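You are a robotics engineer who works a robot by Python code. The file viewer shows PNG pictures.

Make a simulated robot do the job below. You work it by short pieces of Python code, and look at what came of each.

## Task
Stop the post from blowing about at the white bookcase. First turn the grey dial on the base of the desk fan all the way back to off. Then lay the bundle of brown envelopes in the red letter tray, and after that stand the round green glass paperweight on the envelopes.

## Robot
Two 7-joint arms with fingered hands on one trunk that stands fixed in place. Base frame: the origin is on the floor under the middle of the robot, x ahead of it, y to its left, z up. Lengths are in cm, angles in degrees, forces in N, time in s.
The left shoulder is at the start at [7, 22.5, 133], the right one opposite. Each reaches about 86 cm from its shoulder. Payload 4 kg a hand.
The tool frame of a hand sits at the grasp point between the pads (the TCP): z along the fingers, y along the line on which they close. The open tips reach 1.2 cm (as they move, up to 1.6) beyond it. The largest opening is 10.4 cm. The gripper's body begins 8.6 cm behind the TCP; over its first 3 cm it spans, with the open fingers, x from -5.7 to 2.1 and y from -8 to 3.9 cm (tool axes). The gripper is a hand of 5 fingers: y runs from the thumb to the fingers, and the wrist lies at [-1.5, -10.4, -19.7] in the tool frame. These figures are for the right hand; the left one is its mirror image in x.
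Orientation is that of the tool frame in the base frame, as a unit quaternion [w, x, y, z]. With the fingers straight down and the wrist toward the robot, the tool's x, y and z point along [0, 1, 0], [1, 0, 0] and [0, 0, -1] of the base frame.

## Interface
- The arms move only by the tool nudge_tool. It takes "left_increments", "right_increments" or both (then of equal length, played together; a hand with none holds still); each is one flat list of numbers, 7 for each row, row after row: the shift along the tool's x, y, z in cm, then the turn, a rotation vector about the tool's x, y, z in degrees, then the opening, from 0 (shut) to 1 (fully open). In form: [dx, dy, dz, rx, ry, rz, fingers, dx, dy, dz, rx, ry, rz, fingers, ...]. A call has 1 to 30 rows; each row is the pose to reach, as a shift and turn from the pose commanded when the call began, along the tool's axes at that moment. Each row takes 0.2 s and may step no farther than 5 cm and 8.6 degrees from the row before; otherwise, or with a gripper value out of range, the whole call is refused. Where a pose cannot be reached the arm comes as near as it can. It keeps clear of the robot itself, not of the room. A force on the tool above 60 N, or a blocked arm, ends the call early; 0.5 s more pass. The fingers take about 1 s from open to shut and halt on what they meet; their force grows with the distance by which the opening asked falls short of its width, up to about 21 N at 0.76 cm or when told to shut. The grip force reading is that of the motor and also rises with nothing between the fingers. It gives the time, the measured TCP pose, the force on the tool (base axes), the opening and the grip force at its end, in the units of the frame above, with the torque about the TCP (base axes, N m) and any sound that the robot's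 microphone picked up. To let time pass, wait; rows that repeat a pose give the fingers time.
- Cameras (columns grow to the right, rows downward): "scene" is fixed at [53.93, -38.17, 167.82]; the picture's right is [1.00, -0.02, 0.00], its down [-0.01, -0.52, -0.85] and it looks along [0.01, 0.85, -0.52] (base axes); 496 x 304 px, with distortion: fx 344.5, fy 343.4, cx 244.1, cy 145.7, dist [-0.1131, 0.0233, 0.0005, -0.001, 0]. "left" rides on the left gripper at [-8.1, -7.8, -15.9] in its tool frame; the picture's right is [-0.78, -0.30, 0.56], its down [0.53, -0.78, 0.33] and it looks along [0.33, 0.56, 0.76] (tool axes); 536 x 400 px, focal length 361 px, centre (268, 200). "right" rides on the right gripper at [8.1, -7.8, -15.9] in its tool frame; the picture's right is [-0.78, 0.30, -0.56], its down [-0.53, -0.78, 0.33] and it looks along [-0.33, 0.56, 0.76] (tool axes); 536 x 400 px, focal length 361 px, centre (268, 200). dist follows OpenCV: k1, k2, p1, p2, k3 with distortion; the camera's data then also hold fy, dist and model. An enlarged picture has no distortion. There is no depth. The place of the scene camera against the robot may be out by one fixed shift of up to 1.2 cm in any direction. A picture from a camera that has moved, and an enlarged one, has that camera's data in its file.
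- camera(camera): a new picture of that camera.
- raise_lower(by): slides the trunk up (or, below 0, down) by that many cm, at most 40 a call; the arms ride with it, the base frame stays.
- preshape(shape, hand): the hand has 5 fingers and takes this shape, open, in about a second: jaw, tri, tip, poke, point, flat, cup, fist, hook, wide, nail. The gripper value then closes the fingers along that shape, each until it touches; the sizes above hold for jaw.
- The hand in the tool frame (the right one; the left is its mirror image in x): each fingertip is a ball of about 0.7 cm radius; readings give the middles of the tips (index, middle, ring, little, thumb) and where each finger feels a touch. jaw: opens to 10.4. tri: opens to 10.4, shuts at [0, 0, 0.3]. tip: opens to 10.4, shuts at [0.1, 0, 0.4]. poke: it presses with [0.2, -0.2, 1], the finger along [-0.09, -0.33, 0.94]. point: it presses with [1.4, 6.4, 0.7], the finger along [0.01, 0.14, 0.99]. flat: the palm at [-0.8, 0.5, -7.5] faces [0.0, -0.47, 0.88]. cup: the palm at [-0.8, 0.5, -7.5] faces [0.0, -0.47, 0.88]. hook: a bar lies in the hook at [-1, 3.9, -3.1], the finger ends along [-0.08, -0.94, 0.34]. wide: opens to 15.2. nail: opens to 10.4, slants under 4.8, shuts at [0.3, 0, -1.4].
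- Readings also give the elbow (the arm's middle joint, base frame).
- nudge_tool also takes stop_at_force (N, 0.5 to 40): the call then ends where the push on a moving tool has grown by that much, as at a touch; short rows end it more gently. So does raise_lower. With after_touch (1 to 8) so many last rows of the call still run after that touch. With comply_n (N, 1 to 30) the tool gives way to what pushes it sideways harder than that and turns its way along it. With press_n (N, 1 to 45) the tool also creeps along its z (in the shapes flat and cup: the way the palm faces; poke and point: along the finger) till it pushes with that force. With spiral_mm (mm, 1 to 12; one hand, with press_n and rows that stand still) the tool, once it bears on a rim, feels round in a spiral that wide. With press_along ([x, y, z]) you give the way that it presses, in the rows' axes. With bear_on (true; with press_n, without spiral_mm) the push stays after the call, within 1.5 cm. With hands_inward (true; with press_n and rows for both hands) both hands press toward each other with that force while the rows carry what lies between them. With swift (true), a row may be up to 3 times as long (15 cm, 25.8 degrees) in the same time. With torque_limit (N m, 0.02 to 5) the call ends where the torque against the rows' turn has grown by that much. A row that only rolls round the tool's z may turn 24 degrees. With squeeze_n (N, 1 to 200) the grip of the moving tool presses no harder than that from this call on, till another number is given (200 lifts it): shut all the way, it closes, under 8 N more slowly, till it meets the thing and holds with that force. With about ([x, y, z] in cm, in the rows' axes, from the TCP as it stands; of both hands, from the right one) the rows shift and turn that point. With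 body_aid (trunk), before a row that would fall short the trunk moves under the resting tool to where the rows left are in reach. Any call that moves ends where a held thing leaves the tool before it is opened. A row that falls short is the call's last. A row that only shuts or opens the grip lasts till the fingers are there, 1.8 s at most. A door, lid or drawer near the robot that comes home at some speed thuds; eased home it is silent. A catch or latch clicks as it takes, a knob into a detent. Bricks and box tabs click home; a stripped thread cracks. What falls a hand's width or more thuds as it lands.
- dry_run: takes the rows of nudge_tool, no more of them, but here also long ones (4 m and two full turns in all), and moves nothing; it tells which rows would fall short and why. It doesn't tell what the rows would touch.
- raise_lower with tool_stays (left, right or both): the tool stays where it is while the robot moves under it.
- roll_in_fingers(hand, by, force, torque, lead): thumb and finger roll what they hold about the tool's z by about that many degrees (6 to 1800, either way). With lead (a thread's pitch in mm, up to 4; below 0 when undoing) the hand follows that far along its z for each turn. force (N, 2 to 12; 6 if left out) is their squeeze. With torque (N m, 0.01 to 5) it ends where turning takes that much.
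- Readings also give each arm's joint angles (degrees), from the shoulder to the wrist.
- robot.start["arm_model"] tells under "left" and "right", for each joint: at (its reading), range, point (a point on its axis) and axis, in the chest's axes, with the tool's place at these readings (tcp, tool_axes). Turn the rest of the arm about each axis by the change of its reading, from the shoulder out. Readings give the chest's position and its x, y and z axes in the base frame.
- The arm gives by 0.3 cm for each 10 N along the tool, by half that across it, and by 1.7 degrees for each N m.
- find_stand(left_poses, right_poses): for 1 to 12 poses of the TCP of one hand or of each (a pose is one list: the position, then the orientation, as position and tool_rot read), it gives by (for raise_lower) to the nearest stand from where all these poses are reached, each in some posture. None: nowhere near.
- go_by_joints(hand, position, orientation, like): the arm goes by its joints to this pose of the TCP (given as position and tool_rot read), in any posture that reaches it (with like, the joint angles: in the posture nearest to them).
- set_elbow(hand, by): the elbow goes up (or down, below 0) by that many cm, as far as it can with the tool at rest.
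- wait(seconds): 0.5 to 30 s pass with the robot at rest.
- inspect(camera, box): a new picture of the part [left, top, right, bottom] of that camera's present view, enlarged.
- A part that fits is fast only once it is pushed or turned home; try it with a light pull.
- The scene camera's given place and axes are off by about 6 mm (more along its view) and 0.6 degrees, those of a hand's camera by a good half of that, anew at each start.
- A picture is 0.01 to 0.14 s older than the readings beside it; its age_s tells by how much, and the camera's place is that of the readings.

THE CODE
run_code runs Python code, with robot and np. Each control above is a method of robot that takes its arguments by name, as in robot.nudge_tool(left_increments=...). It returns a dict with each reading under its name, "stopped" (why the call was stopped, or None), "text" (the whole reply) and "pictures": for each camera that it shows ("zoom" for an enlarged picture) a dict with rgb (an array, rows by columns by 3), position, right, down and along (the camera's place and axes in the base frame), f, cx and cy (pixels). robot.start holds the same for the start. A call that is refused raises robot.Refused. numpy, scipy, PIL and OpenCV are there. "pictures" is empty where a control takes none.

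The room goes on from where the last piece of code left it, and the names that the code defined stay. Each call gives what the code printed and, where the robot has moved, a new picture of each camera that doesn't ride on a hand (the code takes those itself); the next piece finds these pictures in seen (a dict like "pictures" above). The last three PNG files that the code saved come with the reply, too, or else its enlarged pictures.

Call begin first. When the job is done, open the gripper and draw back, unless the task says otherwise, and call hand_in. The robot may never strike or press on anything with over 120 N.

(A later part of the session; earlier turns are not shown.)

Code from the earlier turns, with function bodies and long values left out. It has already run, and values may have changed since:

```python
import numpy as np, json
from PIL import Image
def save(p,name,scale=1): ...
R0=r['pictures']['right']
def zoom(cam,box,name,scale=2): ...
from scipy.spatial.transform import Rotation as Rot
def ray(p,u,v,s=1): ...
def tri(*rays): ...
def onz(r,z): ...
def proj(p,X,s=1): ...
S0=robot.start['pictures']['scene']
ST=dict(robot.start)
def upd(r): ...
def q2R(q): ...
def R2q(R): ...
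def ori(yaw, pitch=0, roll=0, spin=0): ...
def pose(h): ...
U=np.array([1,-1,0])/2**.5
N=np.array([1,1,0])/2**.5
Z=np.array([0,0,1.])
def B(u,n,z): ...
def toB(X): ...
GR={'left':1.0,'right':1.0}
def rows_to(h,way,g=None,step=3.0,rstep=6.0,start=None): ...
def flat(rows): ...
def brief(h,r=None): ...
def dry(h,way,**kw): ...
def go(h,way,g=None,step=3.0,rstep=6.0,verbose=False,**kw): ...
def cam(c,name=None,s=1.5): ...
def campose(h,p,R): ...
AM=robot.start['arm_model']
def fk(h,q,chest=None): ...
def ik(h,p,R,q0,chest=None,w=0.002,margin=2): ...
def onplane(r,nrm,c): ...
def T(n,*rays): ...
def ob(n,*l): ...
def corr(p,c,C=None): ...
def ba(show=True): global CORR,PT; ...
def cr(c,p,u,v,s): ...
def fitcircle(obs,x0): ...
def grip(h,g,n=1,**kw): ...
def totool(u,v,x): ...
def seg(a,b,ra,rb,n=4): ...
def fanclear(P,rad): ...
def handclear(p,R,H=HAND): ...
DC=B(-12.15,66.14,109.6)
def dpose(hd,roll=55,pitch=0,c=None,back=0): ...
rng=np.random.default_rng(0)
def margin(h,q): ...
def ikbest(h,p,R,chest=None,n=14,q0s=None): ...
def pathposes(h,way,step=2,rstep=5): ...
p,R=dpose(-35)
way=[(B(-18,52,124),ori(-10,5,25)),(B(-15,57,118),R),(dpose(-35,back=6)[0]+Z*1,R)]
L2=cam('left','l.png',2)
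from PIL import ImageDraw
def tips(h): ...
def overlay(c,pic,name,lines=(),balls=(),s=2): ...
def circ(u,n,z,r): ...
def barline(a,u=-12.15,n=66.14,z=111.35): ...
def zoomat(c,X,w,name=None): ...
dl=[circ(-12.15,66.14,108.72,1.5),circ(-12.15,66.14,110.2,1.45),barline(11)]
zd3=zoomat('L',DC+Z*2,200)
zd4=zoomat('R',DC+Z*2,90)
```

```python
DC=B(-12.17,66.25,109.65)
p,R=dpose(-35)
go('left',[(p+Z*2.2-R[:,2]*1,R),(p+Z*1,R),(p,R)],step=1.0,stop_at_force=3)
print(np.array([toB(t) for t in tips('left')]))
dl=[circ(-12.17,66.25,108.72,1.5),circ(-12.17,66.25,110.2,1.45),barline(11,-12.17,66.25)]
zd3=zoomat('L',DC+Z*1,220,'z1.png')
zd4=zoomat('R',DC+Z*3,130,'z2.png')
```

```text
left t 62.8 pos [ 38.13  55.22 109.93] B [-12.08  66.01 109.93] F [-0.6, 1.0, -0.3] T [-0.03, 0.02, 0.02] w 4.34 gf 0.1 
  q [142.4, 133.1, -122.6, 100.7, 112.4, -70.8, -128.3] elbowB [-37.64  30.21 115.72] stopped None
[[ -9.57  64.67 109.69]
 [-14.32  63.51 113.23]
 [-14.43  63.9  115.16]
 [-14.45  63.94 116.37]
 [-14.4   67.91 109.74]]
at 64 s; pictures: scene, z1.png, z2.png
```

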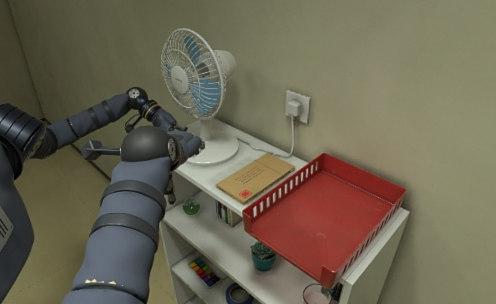

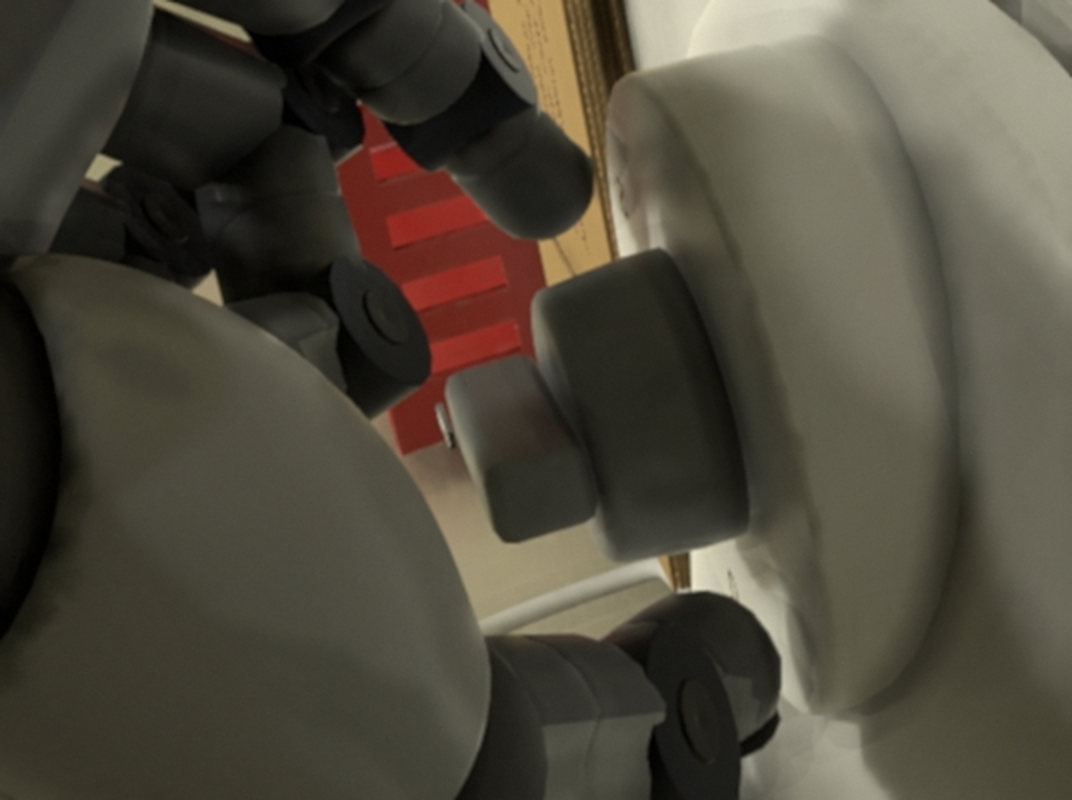

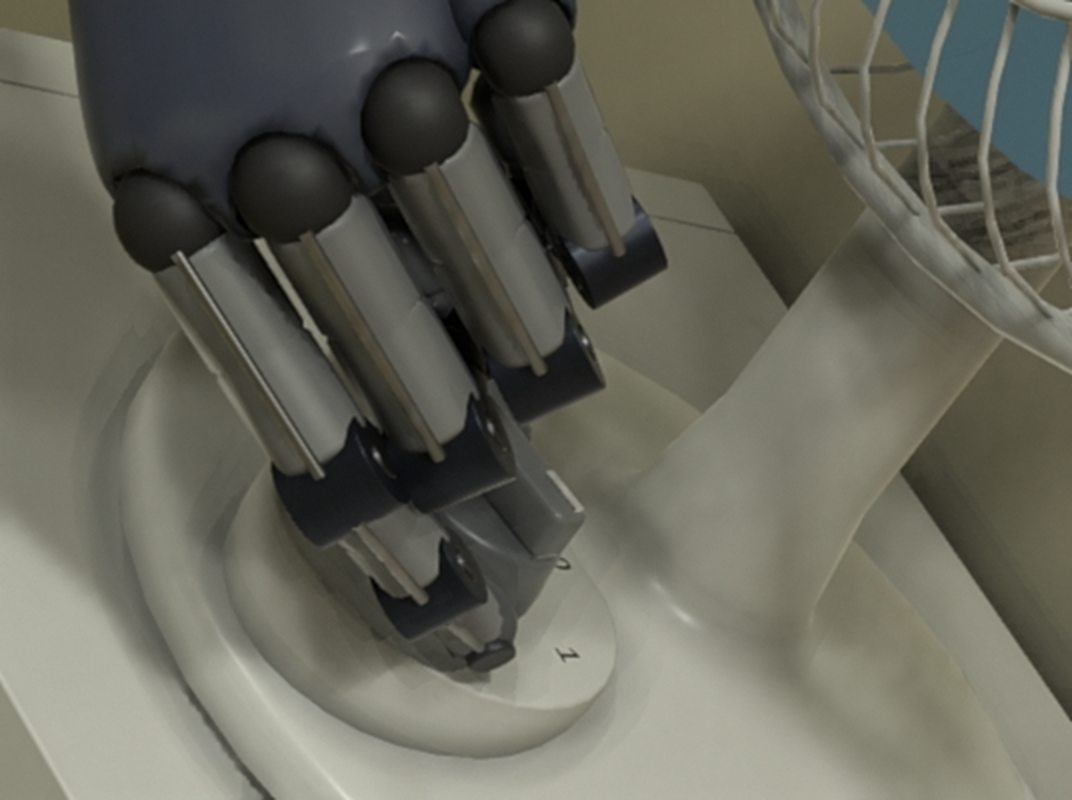

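```python
p,R=pose('left')
go('left',[(p+B(-0.15,0,-0.08),R)])
r=grip('left',0.0,2,squeeze_n=12); print(r['text'])
print(np.array([toB(t) for t in tips('left')]))
zd3=zoomat('L',DC+Z*1,220,'z1.png')
```

```text
left t 66.2 pos [ 38.04  55.48 109.79] B [-12.33  66.13 109.79] F [0.2, 0.5, 0.1] T [0.01, -0.04, -0.01] w 4.34 gf 0.2 
  q [142.4, 133.1, -122.6, 100.4, 112.5, -71.0, -128.6] elbowB [-37.64  30.21 115.72] stopped None
clock: 67.8
left_position: [38.03, 55.5, 109.79]
left_tool_rot: [-0.04, 0.883, 0.079, 0.461]
left_wrist_force: [0.8, 0.9, -0.8]
left_mean force: [-0.15, 0.5, 0.01]
left_ft_torque: [0.03, 0.01, -0.01]
left_grip_width: 2.82
left_gripper_force: 12.1
left_shape: tip
left_fingertips: [[-0.1, 1.99, 0.32], [0.86, -0.51, -5.15], [2.56, -0.73, -6.0], [3.56, -0.75, -6.5], [-0.03, -1.99, 0.28]]
left_touch: [[-0.06, 1.59, 0.41], -, -, -, [0.06, -1.52, 0.42]]
left_joint angles: [142.4, 133.1, -122.6, 100.4, 112.5, -71.0, -128.6]
left_elbow: [-5.25, 47.98, 115.72]
right_position: [41.44, 18.7, 125.41]
right_tool_rot: [0.002, 0.048, 0.987, 0.152]
right_wrist_force: [-0.3, 0.7, -0.7]
right_mean force: [0.14, 0.17, -0.24]
right_ft_torque: [0.0, 0.02, -0.01]
right_grip_width: 10.34
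right_gripper_force: 0.1
right_shape: jaw
right_fingertips: [[0.57, 5.87, 0.32], [-1.12, 5.92, 0.46], [-2.84, 5.85, 0.02], [-4.27, 5.7, -1.87], [0.06, -5.9, 0.16]]
right_joint angles: [93.7, 12.6, -79.7, 101.7, -90.0, 46.0, -172.3]
right_elbow: [39.54, -27.83, 135.47]
left joints allow a turn about the tool's z of: [270.0, -80.0]
trunk travel left (down, up): [-82.5, 11.5]
chest position: [0.11, 0.14, 132.91]
chest axes: [[1.0, 0.0, -0.0001], [0.0, 1.0, -0.0003], [0.0001, 0.0003, 1.0]]
[[-10.6   65.17 109.53]
 [-14.91  63.37 113.44]
 [-14.94  63.72 115.32]
 [-14.86  63.87 116.43]
 [-13.86  67.45 109.6 ]]
at 68 s; pictures: scene, z1.png
```

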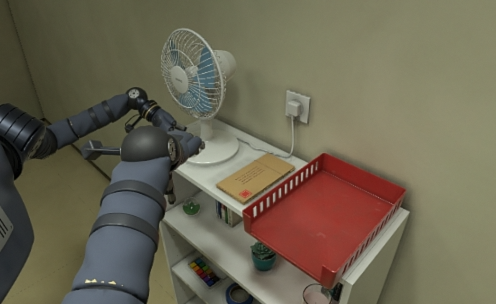

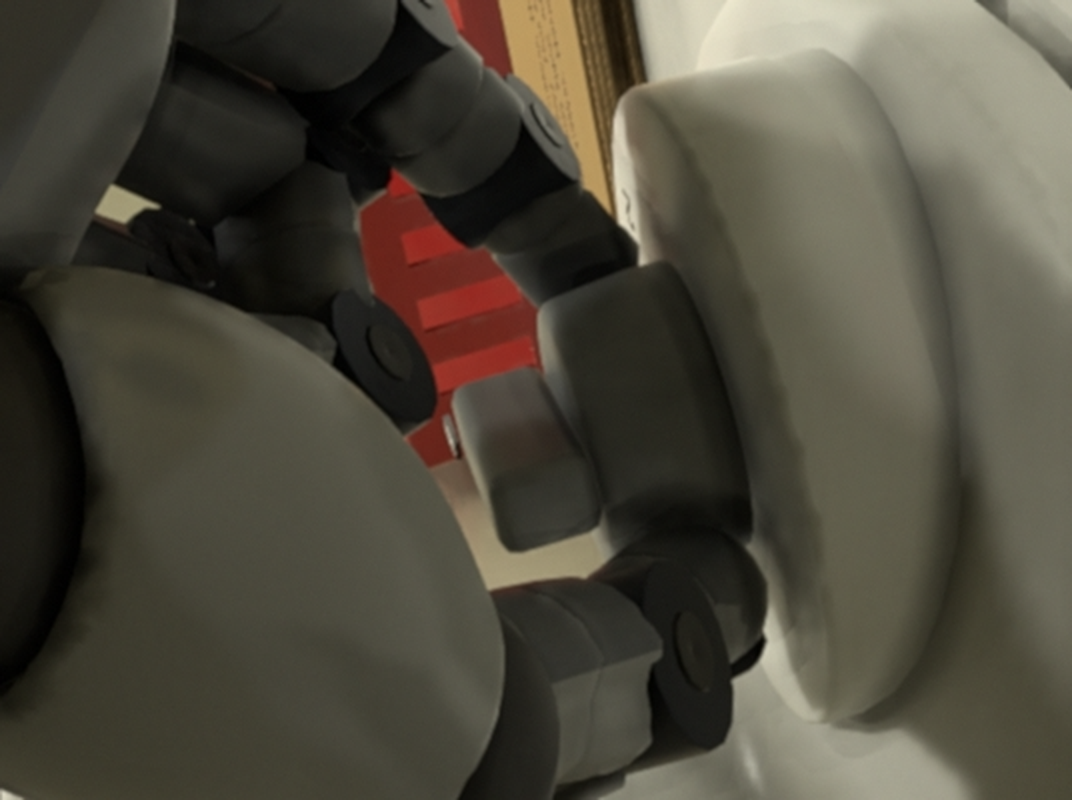

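```python
AX=B(-12.21,66.28,0)
def turn(deg,per=3,**kw):
    p,R=pose('left'); n=int(np.ceil(abs(deg)/per)); way=[]
    for i in range(1,n+1):
        Q=Rot.from_euler('z',deg*i/n,degrees=True).as_matrix(); way.append((AX+Q@(p-AX),Q@R))
    print('clear',np.array([handclear(*a) for a in way]).min(0))
    r=go('left',way,**kw)
    y=pose('left')[1][:,1]; print('heading',np.degrees(np.arctan2(y@N,y@U)),[l for l in r['text'].split('\n') if 'sound' in l or 'left_touch' in l or 'heard' in l])
    return r
r=turn(36,torque_limit=0.25)
print(r['text'][:400])
zd4=zoomat('R',DC+Z*2,90,'z2.png'); zd3=zoomat('L',DC+Z*1,220,'z1.png')
```

```text
clear [2.98 5.15 0.52]
left t 72.8 pos [ 38.01  55.1  109.8 ] B [-12.08  65.84 109.8 ] F [-0.2, -2.0, -0.3] T [-0.03, -0.01, 0.01] w 2.83 gf 12.1 
  q [123.7, 134.9, -123.8, 124.4, 68.8, -33.6, -69.9] elbowB [-40.82  25.79 119.71] stopped None
heading 0.9265669639638516 ['left_touch: [[0.08, 1.68, 0.42], -, -, -, [-0.05, -1.38, 0.37]]', 'heard: click']
clock: 72.8
left_position: [38.01, 55.1, 109.8]
left_tool_rot: [-0.18, 0.817, 0.346, 0.424]
left_wrist_force: [-0.2, -2.0, -0.3]
left_ft_torque: [-0.03, -0.01, 0.01]
left_grip_width: 2.83
left_gripper_force: 12.1
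left_shape: tip
left_fingertips: [[-0.02, 2.12, 0.35], [0.89, -0.36, -5.9], [2.47, -0.43, -6.59], [3.75, -0.58, -7.04], [0.0, -1.94, 0.3]]
left_touch: [[0.08, 1.68, 0.42], -, -, -, [-0.05
at 74 s; pictures: scene, z2.png, z1.png
```

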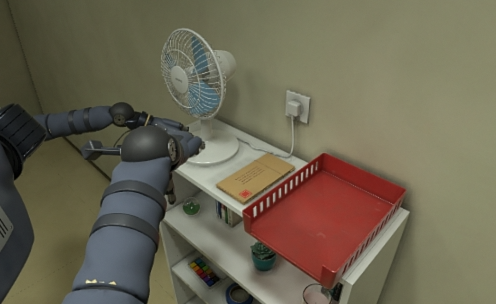

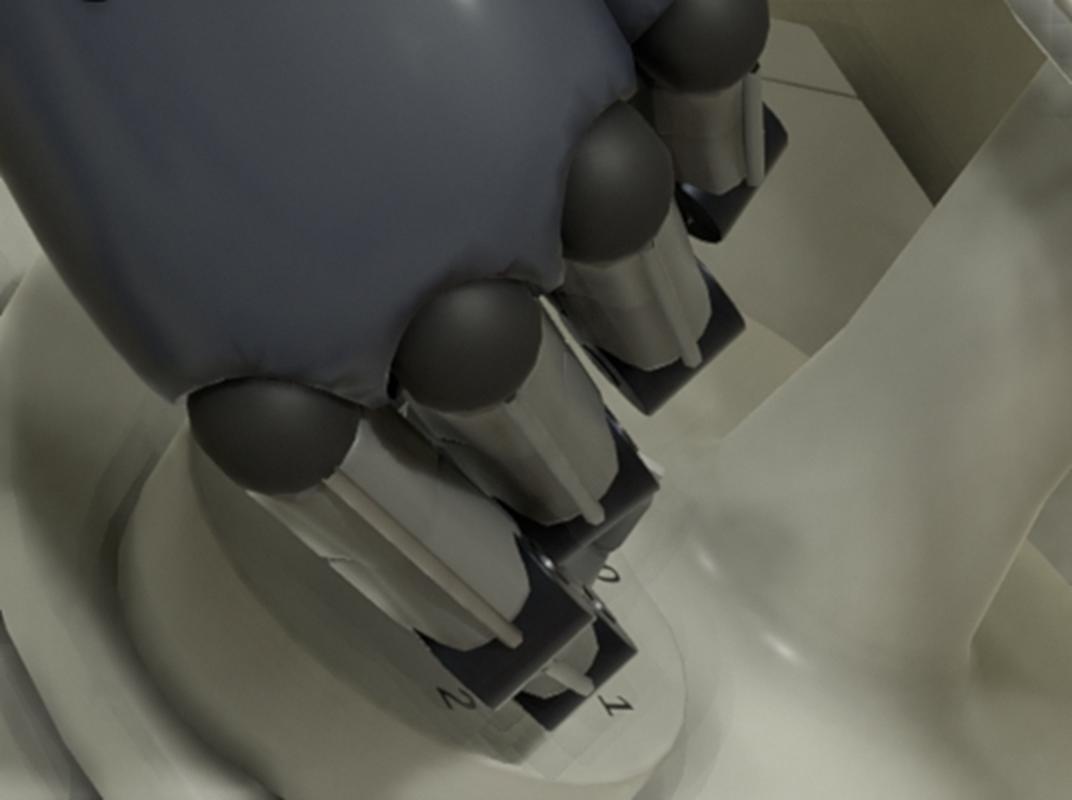

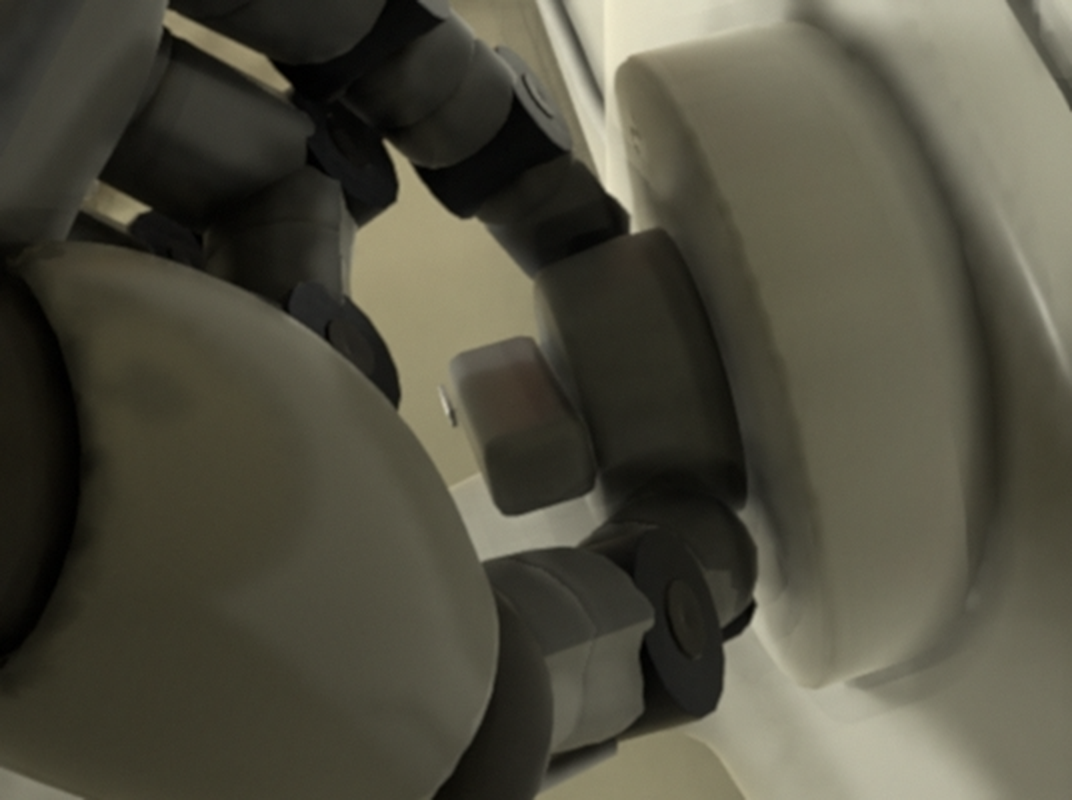

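```python
def turnway(deg,per=3):
    p,R=pose('left'); n=int(np.ceil(abs(deg)/per)); way=[]
    for i in range(1,n+1):
        Q=Rot.from_euler('z',deg*i/n,degrees=True).as_matrix(); way.append((AX+Q@(p-AX),Q@R))
    return way
d=dry('left',turnway(52))
if 'every row' in d['text']:
    r=turn(36,torque_limit=0.2)
    zd3=zoomat('L',DC+Z*1,220,'z1.png')
```

```text
18 rows: every row is in reach
left fingertips at the last pose, as now bent (base frame): [[40.5, 55.7, 109.7], [38.7, 50.8, 113.9], [38.5, 51.2, 115.6], [38.3, 51.4, 116.9], [36.5, 55.1, 109.7]]
clear [2.36 5.04 0.52]
left t 78.5 pos [ 38.23  55.06 109.8 ] B [-11.9   65.97 109.8 ] F [-0.9, -3.2, 0.2] T [-0.02, 0.01, 0.02] w 2.77 gf 11.8 
  q [143.7, 129.8, -146.8, 134.2, 7.9, -68.8, -7.1] elbowB [-36.72  31.7  115.51] stopped None
heading 37.02168846632634 ['left_touch: [[0.0, 1.53, 0.33], -, -, -, [-0.03, -1.43, 0.43]]']
at 79 s; pictures: scene, z1.png
```

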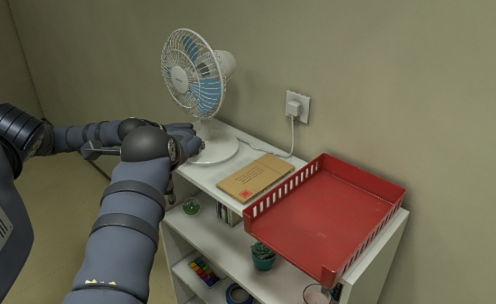

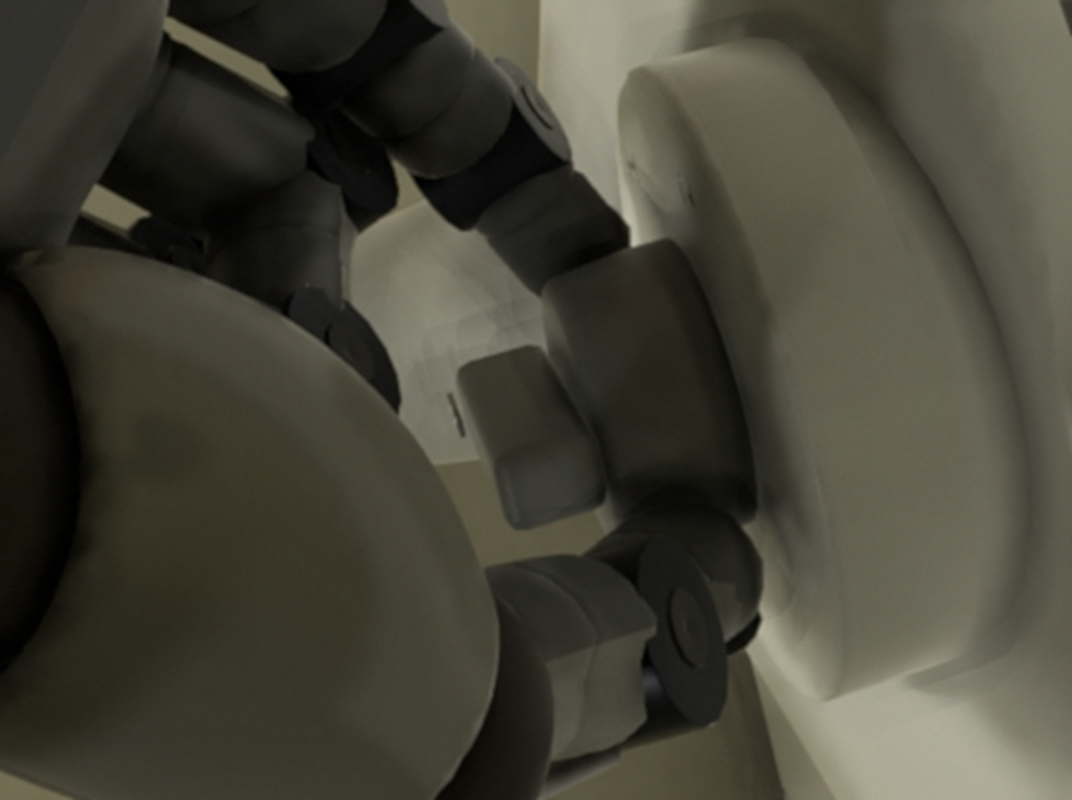

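```python
p,R=pose('left')
AX=AX+np.array([-0.03,-0.08,0])
r=turn(8,per=1.0,torque_limit=0.12)
r=upd(robot.wait(seconds=0.5)); print([l for l in r['text'].split('\n') if 'left_ft' in l or 'left_mean' in l or 'heard' in l or 'left_wrist' in l])
zd3=zoomat('L',DC+Z*1,220,'z1.png')
```

```text
clear [1.92 4.53 0.52]
left t 82.7 pos [ 38.5   54.98 109.92] B [-11.65  66.1  109.92] F [-0.9, -2.5, -0.6] T [-0.02, -0.05, 0.02] w 2.63 gf 12.0 
  q [130.2, 110.2, -146.1, 133.5, 5.4, -77.3, 20.7] elbowB [-37.96  38.54 125.19] stopped None
heading 44.70396895901182 ['left_touch: [[-0.11, 1.63, 0.39], -, -, -, [-0.09, -1.51, 0.34]]']
['left_wrist_force: [-1.5, -2.9, -0.7]', 'left_mean force: [-1.09, -3.14, 0.1]', 'left_ft_torque: [-0.02, -0.05, 0.0]']
at 83 s; pictures: scene, z1.png
```

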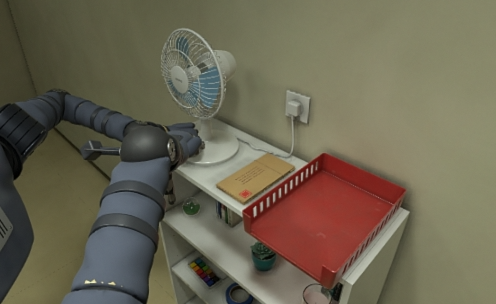

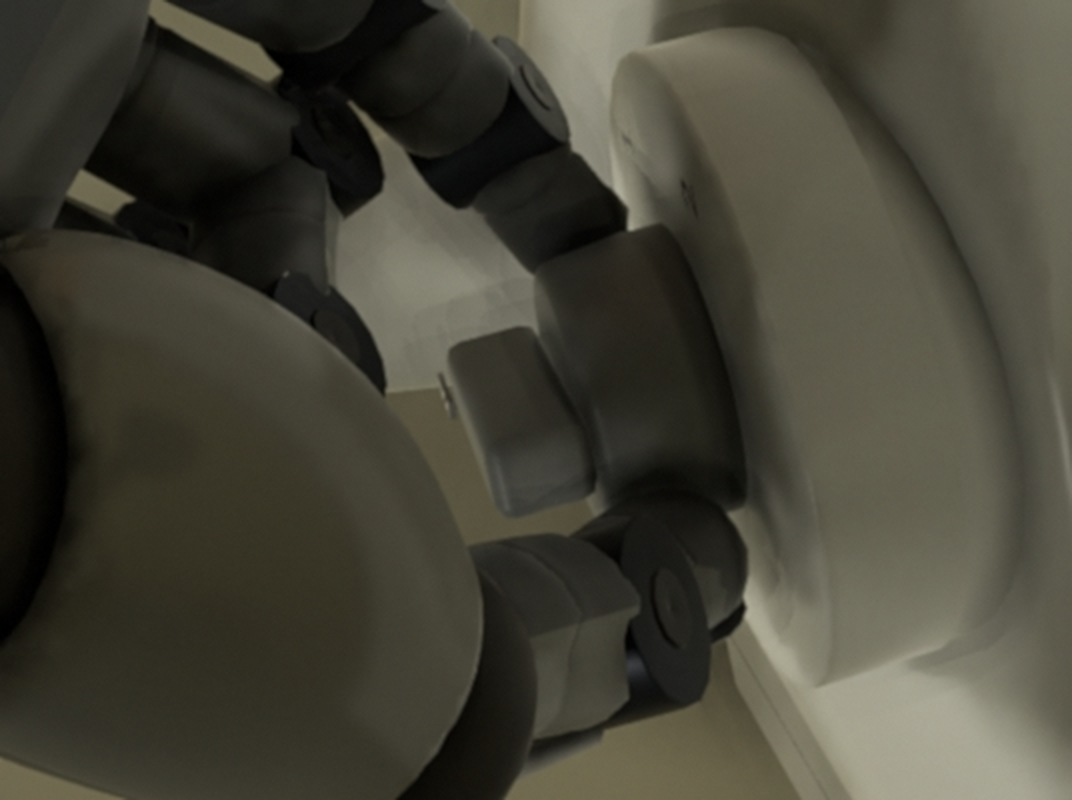

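```python
r=turn(6,per=0.75,torque_limit=0.12)
r=upd(robot.wait(seconds=0.5)); print([l for l in r['text'].split('\n') if 'left_ft' in l or 'left_mean' in l or 'heard' in l or 'left_wrist' in l])
zd3=zoomat('L',DC+Z*1,220,'z1.png')
```

```text
clear [1.5  4.14 0.67]
left t 85.2 pos [ 38.38  55.09 109.88] B [-11.82  66.09 109.88] F [-0.8, -4.9, -0.2] T [-0.01, -0.03, -0.03] w 2.62 gf 12.2 
  q [120.4, 99.4, -142.0, 131.9, 7.5, -84.0, 34.4] elbowB [-36.02  41.83 129.6 ] stopped None
heading 50.56989869709182 ['left_touch: [[-0.22, 1.52, 0.23], -, -, -, [0.05, -1.49, 0.38]]', 'heard: click']
['left_wrist_force: [-0.9, -3.4, 1.0]', 'left_mean force: [-1.45, -3.99, -0.02]', 'left_ft_torque: [0.01, 0.01, -0.04]']
at 86 s; pictures: scene, z1.png
```

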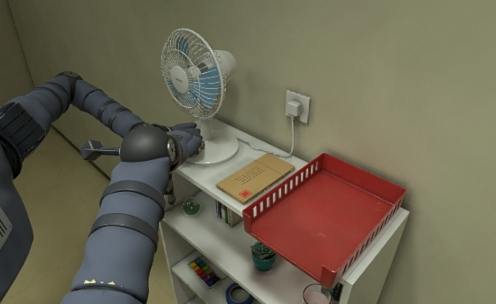

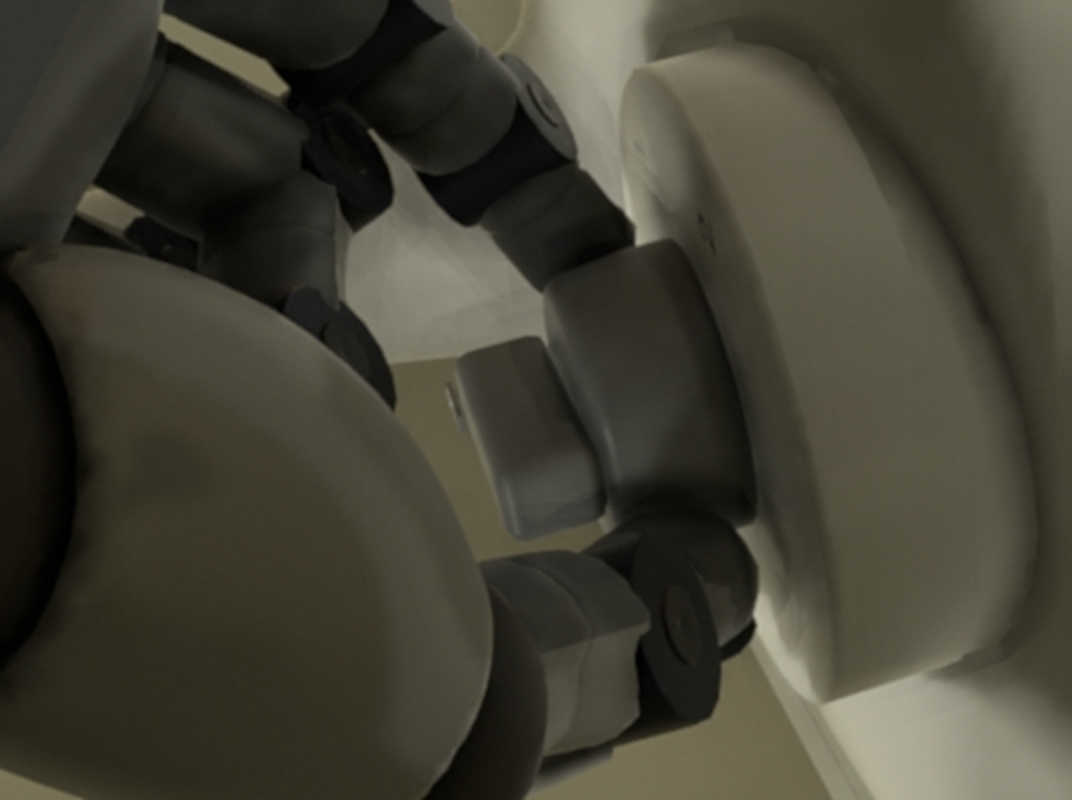

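```python
r=turn(4,per=0.5,torque_limit=0.1)
for i in range(3):
    r=upd(robot.wait(seconds=0.5)); print([l for l in r['text'].split('\n') if 'left_ft' in l or 'left_mean' in l or 'heard' in l])
zd3=zoomat('L',DC+Z*1,220,'z1.png')
```

```text
clear [1.33 3.86 0.62]
left t 88.3 pos [ 38.39  55.11 109.88] B [-11.82  66.11 109.88] F [-0.2, -1.6, 1.5] T [0.0, -0.03, -0.14] w 2.62 gf 12.0 
  q [112.1, 95.4, -135.2, 131.0, 10.0, -86.7, 39.0] elbowB [-35.2  43.6 131.5] stopped stopped in row 7 (left hand): the torque grew by the amount asked; the commanded pose is now the measured one
heading 53.37523750302146 ['left_touch: [[-0.13, 1.51, 0.33], -, -, -, [0.08, -1.54, 0.36]]']
['left_mean force: [-1.07, -1.5, 0.66]', 'left_ft_torque: [-0.01, -0.03, -0.1]']
['left_mean force: [-1.14, -1.18, 1.02]', 'left_ft_torque: [-0.01, -0.02, -0.09]']
['left_mean force: [-1.0, -1.05, 0.97]', 'left_ft_torque: [0.01, -0.04, -0.13]']
at 90 s; pictures: scene, z1.png
```

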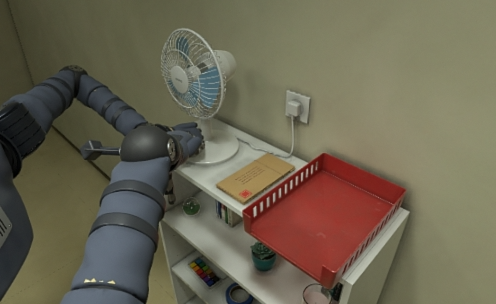

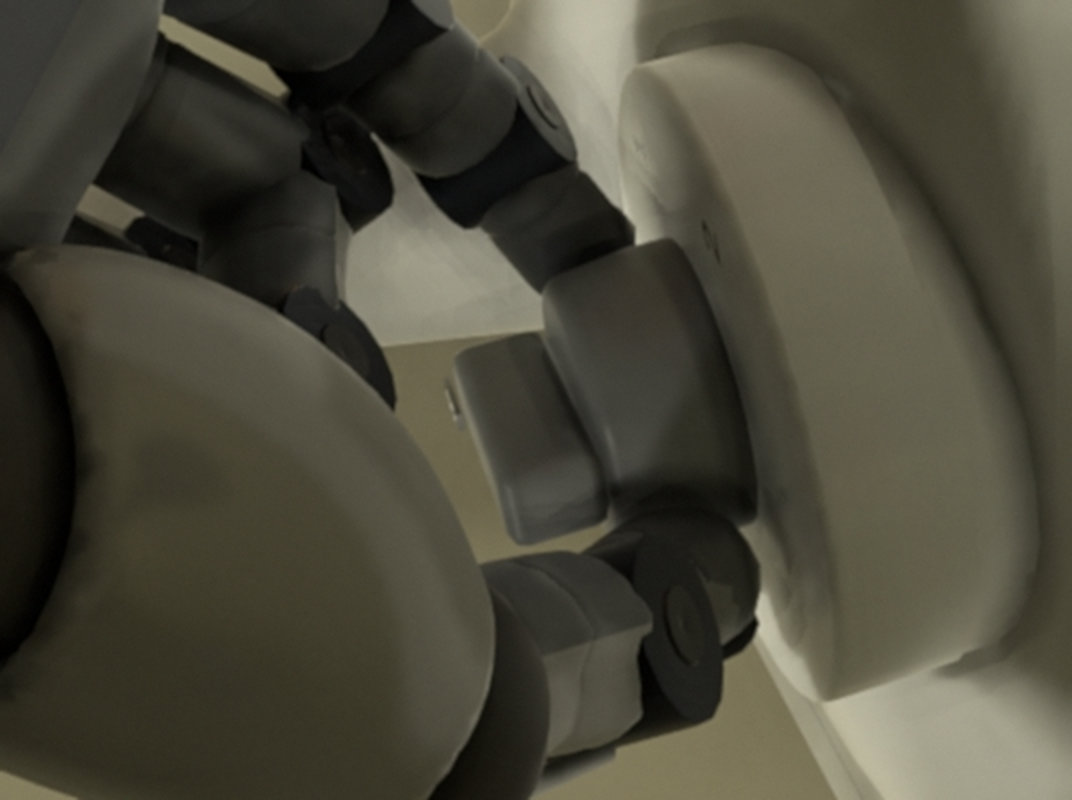

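```python
grip('left',0.45,2); brief('left')
p,R=pose('left')
way=[(p-R[:,2]*3-N*0.5,R),(p-R[:,2]*4.5-N*3+Z*.5,R),(B(-16,57,117),ori(-40,0,50))]
print(np.array([handclear(*a) for a in pathposes('left',way,step=1)]).T)
d=dry('left',way,step=1.5)
if 'every row' in d['text']:
    go('left',way,step=1.5)
    zd4=zoomat('R',DC+Z*1,80); overlay('R',zd4,'z2.png',[circ(-12.17,66.25,108.72,1.5),barline(90,-12.17,66.25)])
    cam('left','l.png')
```

```text
left t 91.5 pos [ 38.52  55.13 109.97] B [-11.75  66.22 109.97] F [-0.7, -0.7, 0.9] T [0.0, -0.01, -0.01] w 4.65 gf 0.1 
  q [112.2, 95.2, -135.3, 130.8, 10.1, -86.8, 39.2] elbowB [-35.    43.47 131.63] stopped None
[[ 1.48  1.74  2.02  2.32  2.86  3.48  4.15  4.83  5.2   5.53  5.78  5.99
   6.2   6.46  6.76  7.07  7.39  7.72]
 [ 4.54  5.22  5.9   6.58  7.39  8.21  9.03  9.86 10.17 10.54 10.96 11.42
  11.93 12.48 13.06 13.69 14.35 15.03]
 [ 1.12  1.55  3.18  3.61  3.95  4.29  4.63  4.97  7.96  8.35  8.75  9.15
   9.55  9.96 10.36 10.77 11.18 11.6 ]]
15 rows: left hand would fall short: row 8, 9, 10, 11, 12, 13, 14, 15 (row 8: joint 4 at its end (1 is at the shoulder); short by 1.2 cm and 5.0 degrees; another posture of the arm reaches the last pose; with body_aid the robot looks for a place from which the rows are in reach)
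left fingertips at the last pose, as now bent (base frame): [[31.4, 49.9, 116.6], [26.6, 49.6, 120.6], [26.6, 50.0, 122.4], [26.7, 50.3, 123.6], [26.6, 53.9, 116.7]]
at 91 s; pictures: scene
```

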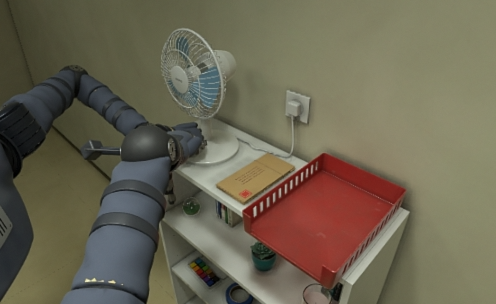

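```python
p,R=pose('left')
a=dpose(15,back=5); b=dpose(-30,back=8)
way=[(p-R[:,2]*3.2-N*0.3,R),(a[0]+Z*.7,a[1]),(b[0]+Z*1,b[1])]
print(np.array([handclear(*a) for a in pathposes('left',way,step=1)]).min(0))
d=dry('left',way,step=1.5)
if 'every row' in d['text']:
    go('left',way,step=1.5)
    zd4=zoomat('R',DC+Z*1,80); overlay('R',zd4,'z2.png',[circ(-12.17,66.25,108.72,1.5),barline(90,-12.17,66.25)])
    cam('right','r.png')
```

```text
[1.45 4.54 1.15]
18 rows: every row is in reach
left fingertips at the last pose, as now bent (base frame): [[32.6, 50.9, 115.1], [28.2, 53.2, 118.8], [28.3, 53.6, 120.6], [28.4, 53.7, 121.8], [30.9, 56.9, 115.2]]
left t 95.5 pos [ 31.36  53.71 115.35] B [-15.8   60.15 115.35] F [0.2, 0.2, -0.4] T [-0.02, -0.01, 0.01] w 4.69 gf 0.1 
  q [47.3, 131.0, -88.9, 113.4, 16.0, 43.7, -7.0] elbowB [-40.04  28.88 147.05] stopped None
at 95 s; pictures: scene, z2.png, r.png
```

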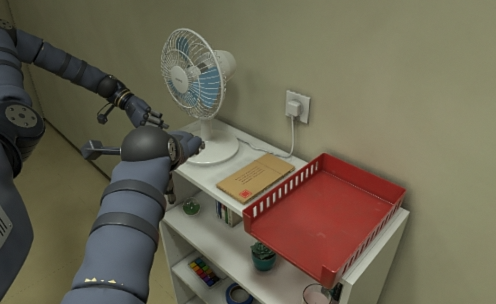

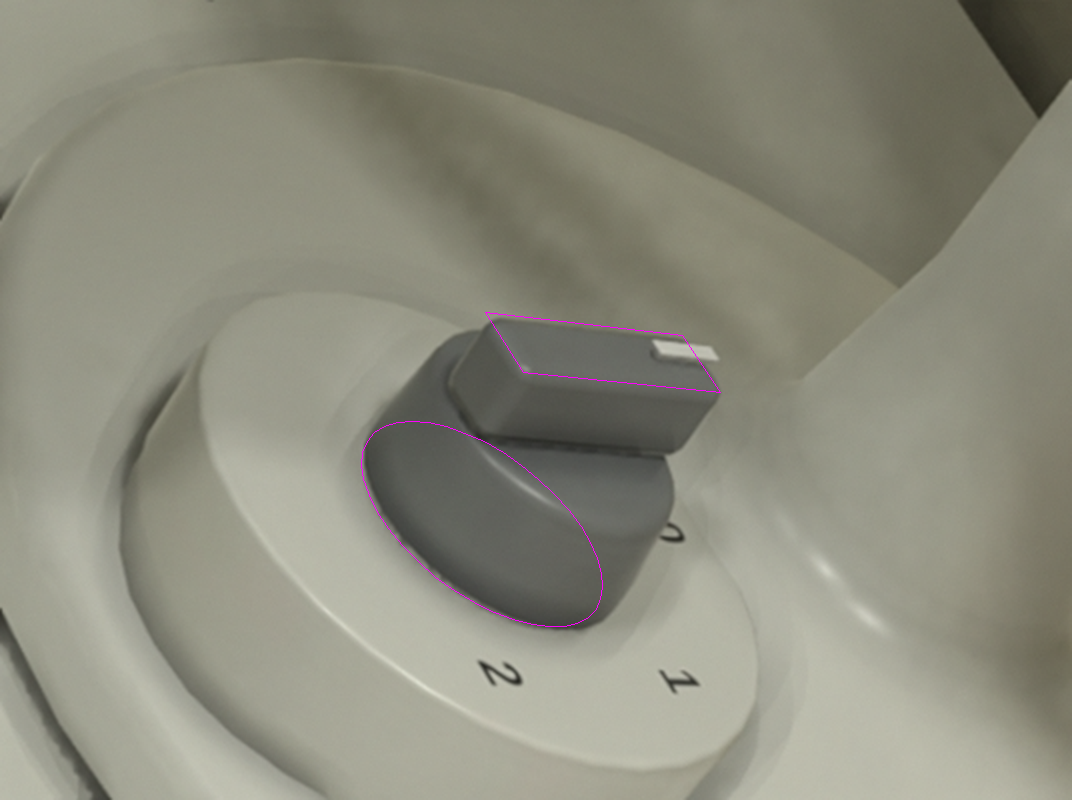

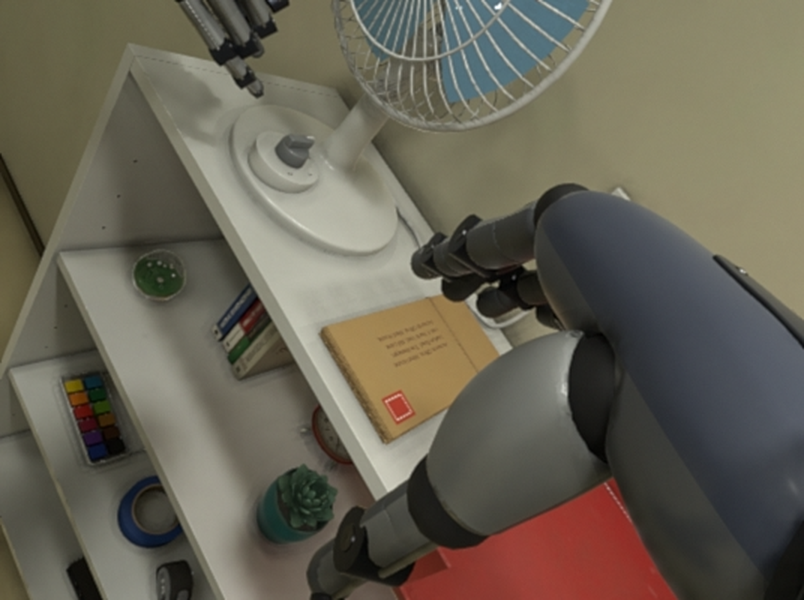

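```python
robot.wait(seconds=3)
a=zoom('scene',[150,20,250,130],'z1.png',1); robot.wait(seconds=1.3); b=zoom('scene',[150,20,250,130],'z2.png',1)
print(np.abs(a['rgb'].astype(float)-b['rgb']).mean())
for uv in [(367,343),(420,228)]: print(toB(onz(cr('R',R0,*uv,1.5),0)))
for uv in [(500,130),(545,125)]: print(toB(onplane(cr('L',L2,*uv,2),N,88)))
print('dresser floor',toB(onz(cr('L',L2,900,55,2),0)))
print(ST['right_joint angles'])
```

```text
0.8091574123038956
[111.39  50.26   0.  ]
[152.94  88.69   0.  ]
[-9463.63    88.    1999.74]
[152398.62     88.   -39712.7 ]
dresser floor [112.72  51.18   0.  ]
[93.3, 12.7, -80.0, 101.9, -90.5, 45.6, -172.2]
at 100 s; pictures: scene, z1.png, z2.png
```

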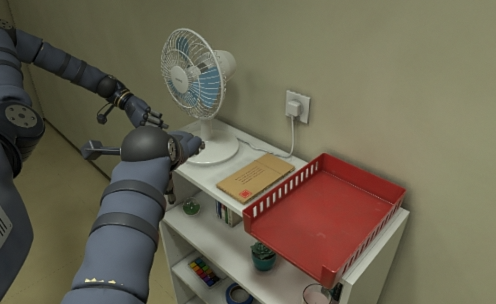

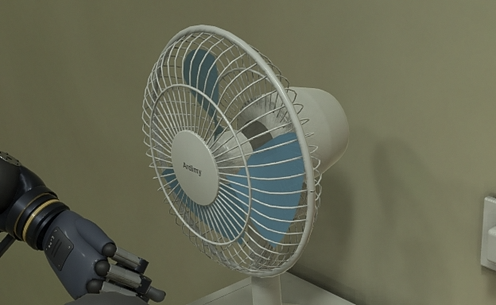

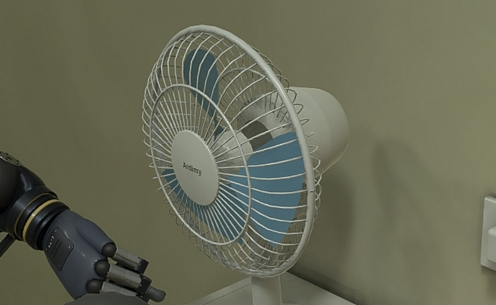

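```python
way=[(B(30,38,125),ori(80,18)),(B(52,35,122),ori(72,22))]
d=dry('right',way)
if 'every row' in d['text']: go('right',way)
way=[(B(-10,54,121),ori(-70,0,45)),(B(4,55,122),ori(-45,0,40))]
print(np.array([handclear(*a) for a in pathposes('left',way,step=1)]).min(0))
d=dry('left',way)
if 'every row' in d['text']:
    go('left',way)
    upd(robot.preshape(shape='wide',hand='left')); GR['left']=1.0; print(ST['left_grip_width'],ST['left_fingertips'])
    for g in (0.88,0.72,0.66,0.88):
        grip('left',g,2); print(g,ST['left_grip_width'],ST['left_fingertips'])
    L3=cam('left','l.png',2); R3=cam('right','r.png',2)
```

```text
13 rows: right hand would fall short: row 1, 2, 3, 4, 5, 6, 7, 8, 9, 10, 11, 12, 13 (row 1: joint 7 at its end (1 is at the shoulder); short by 2.2 cm and 1.0 degrees; another posture of the arm reaches the last pose; with body_aid the robot looks for a place from which the rows are in reach)
right fingertips at the last pose, as now bent (base frame): [[62.4, -6.7, 124.1], [64.1, -7.1, 124.0], [65.6, -7.7, 124.4], [66.8, -9.1, 126.1], [59.6, -17.2, 119.8]]
[ 5.51 12.42 10.4 ]
9 rows: every row is in reach
left fingertips at the last pose, as now bent (base frame): [[44.3, 34.2, 121.7], [40.0, 34.7, 126.2], [40.3, 35.4, 127.9], [40.5, 35.8, 129.0], [39.8, 38.5, 121.8]]
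left t 102.1 pos [ 41.88  36.06 121.78] B [  4.12  55.11 121.78] F [-0.4, -0.1, 0.6] T [0.0, 0.0, -0.04] w 4.69 gf 0.1 
  q [15.5, 131.3, -24.3, 143.9, 43.2, -23.0, 32.3] elbowB [-32.05  36.03 154.32] stopped None
14.82 [[-0.59, 7.99, -1.29], [1.04, 8.12, -1.26], [2.77, 7.49, -1.19], [4.6, 6.83, -2.94], [0.25, -8.13, -1.29]]
0.88 13.3 [[-0.52, 7.13, -0.57], [1.08, 7.16, -0.44], [2.72, 7.37, -0.92], [4.31, 7.02, -3.0], [0.01, -7.02, -0.62]]
0.72 10.96 [[-0.56, 6.07, 0.07], [1.12, 6.23, 0.24], [2.69, 6.23, -0.17], [4.42, 6.0, -2.15], [0.0, -6.2, -0.03]]
0.66 10.03 [[-0.59, 5.51, 0.41], [1.07, 5.71, 0.36], [2.69, 5.78, 0.11], [4.29, 5.63, -1.88], [0.06, -5.77, 0.23]]
0.88 13.43 [[-0.62, 7.26, -0.69], [1.13, 7.37, -0.5], [2.69, 7.43, -0.98], [4.4, 6.74, -2.65], [-0.16, -7.48, -0.68]]
at 108 s; pictures: scene, l.png, r.png
```

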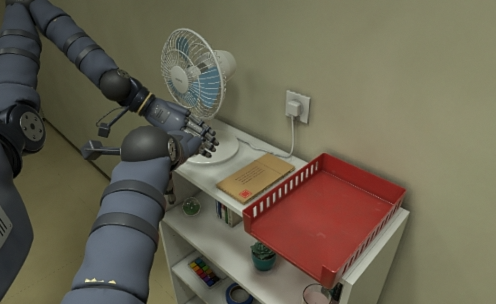

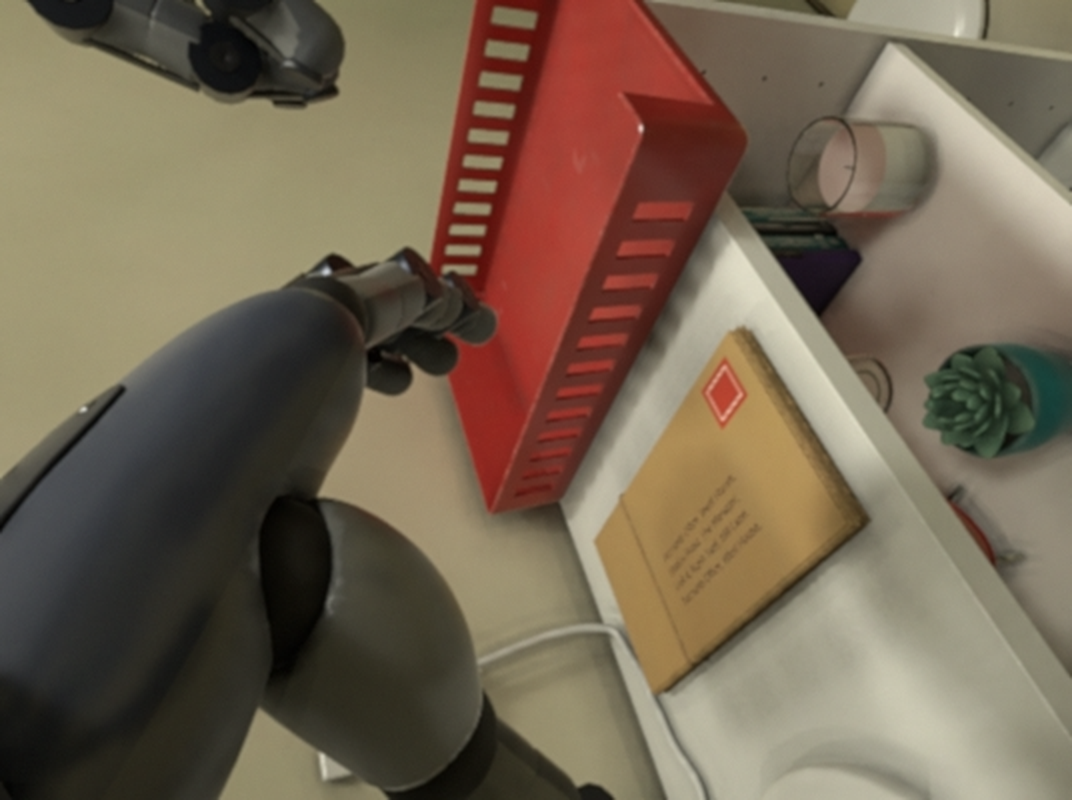

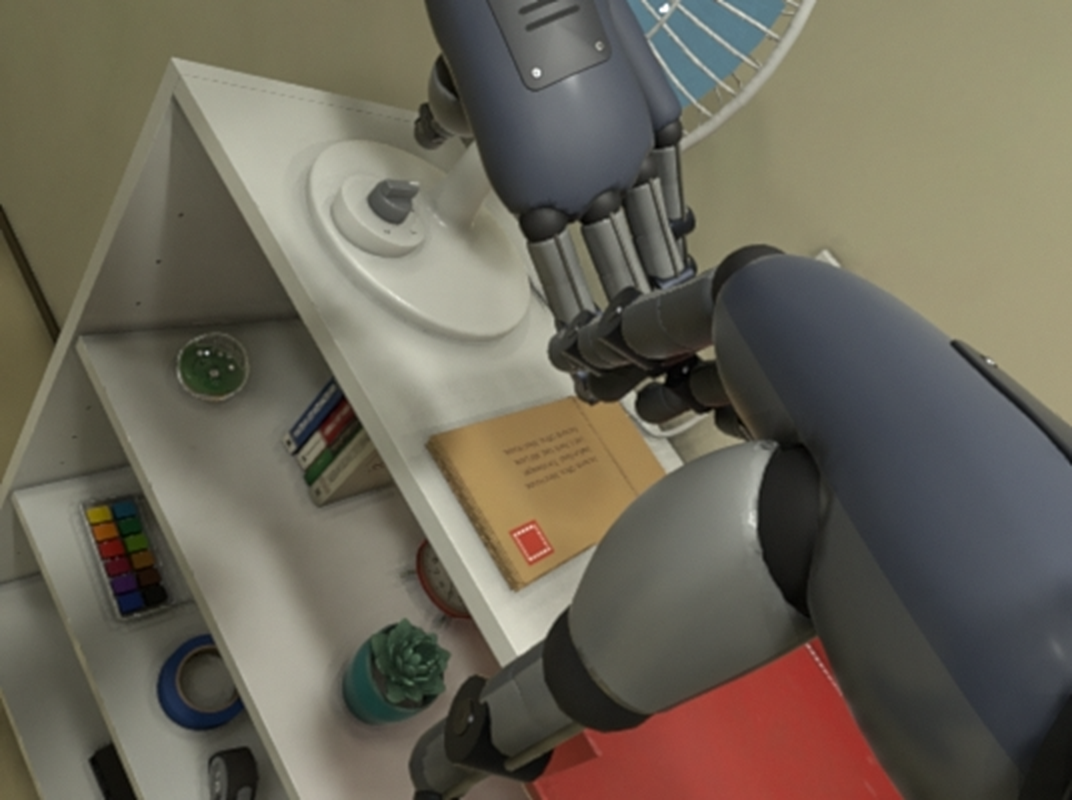

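```python
for way in ([(B(24,38,127),ori(65,15)),(B(38,34,128),ori(45,15)),(B(54,33,126),ori(45,20))],
            [(B(24,38,127),ori(65,15)),(B(38,34,128),ori(30,10)),(B(54,33,128),ori(25,10))]):
    d=dry('right',way)
    if 'every row' in d['text']:
        go('right',way); break
R3=cam('right','r.png',2)
```

```text
15 rows: right hand would fall short: row 15 (row 15: joint 7 at its end (1 is at the shoulder); short by 2.1 cm and 1.0 degrees; another posture of the arm reaches the last pose; with body_aid the robot looks for a place from which the rows are in reach)
right fingertips at the last pose, as now bent (base frame): [[64.8, -10.5, 127.9], [66.1, -11.6, 127.9], [67.2, -12.9, 128.2], [67.6, -14.6, 130.0], [57.4, -18.7, 124.0]]
16 rows: every row is in reach
right fingertips at the last pose, as now bent (base frame): [[66.2, -11.9, 128.9], [67.1, -13.4, 128.9], [67.7, -14.9, 129.3], [67.9, -16.5, 131.1], [56.0, -17.3, 127.0]]
right t 112.3 pos [ 61.17 -14.86 128.21] B [ 53.76  32.75 128.21] F [-0.9, 0.5, -0.3] T [-0.01, 0.01, 0.02] w 10.34 gf 0.0 
  q [101.5, 47.1, -83.2, 100.1, -103.5, 62.6, -147.1] elbowB [ 53.29 -10.39 138.11] stopped None
at 112 s; pictures: scene, r.png
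```

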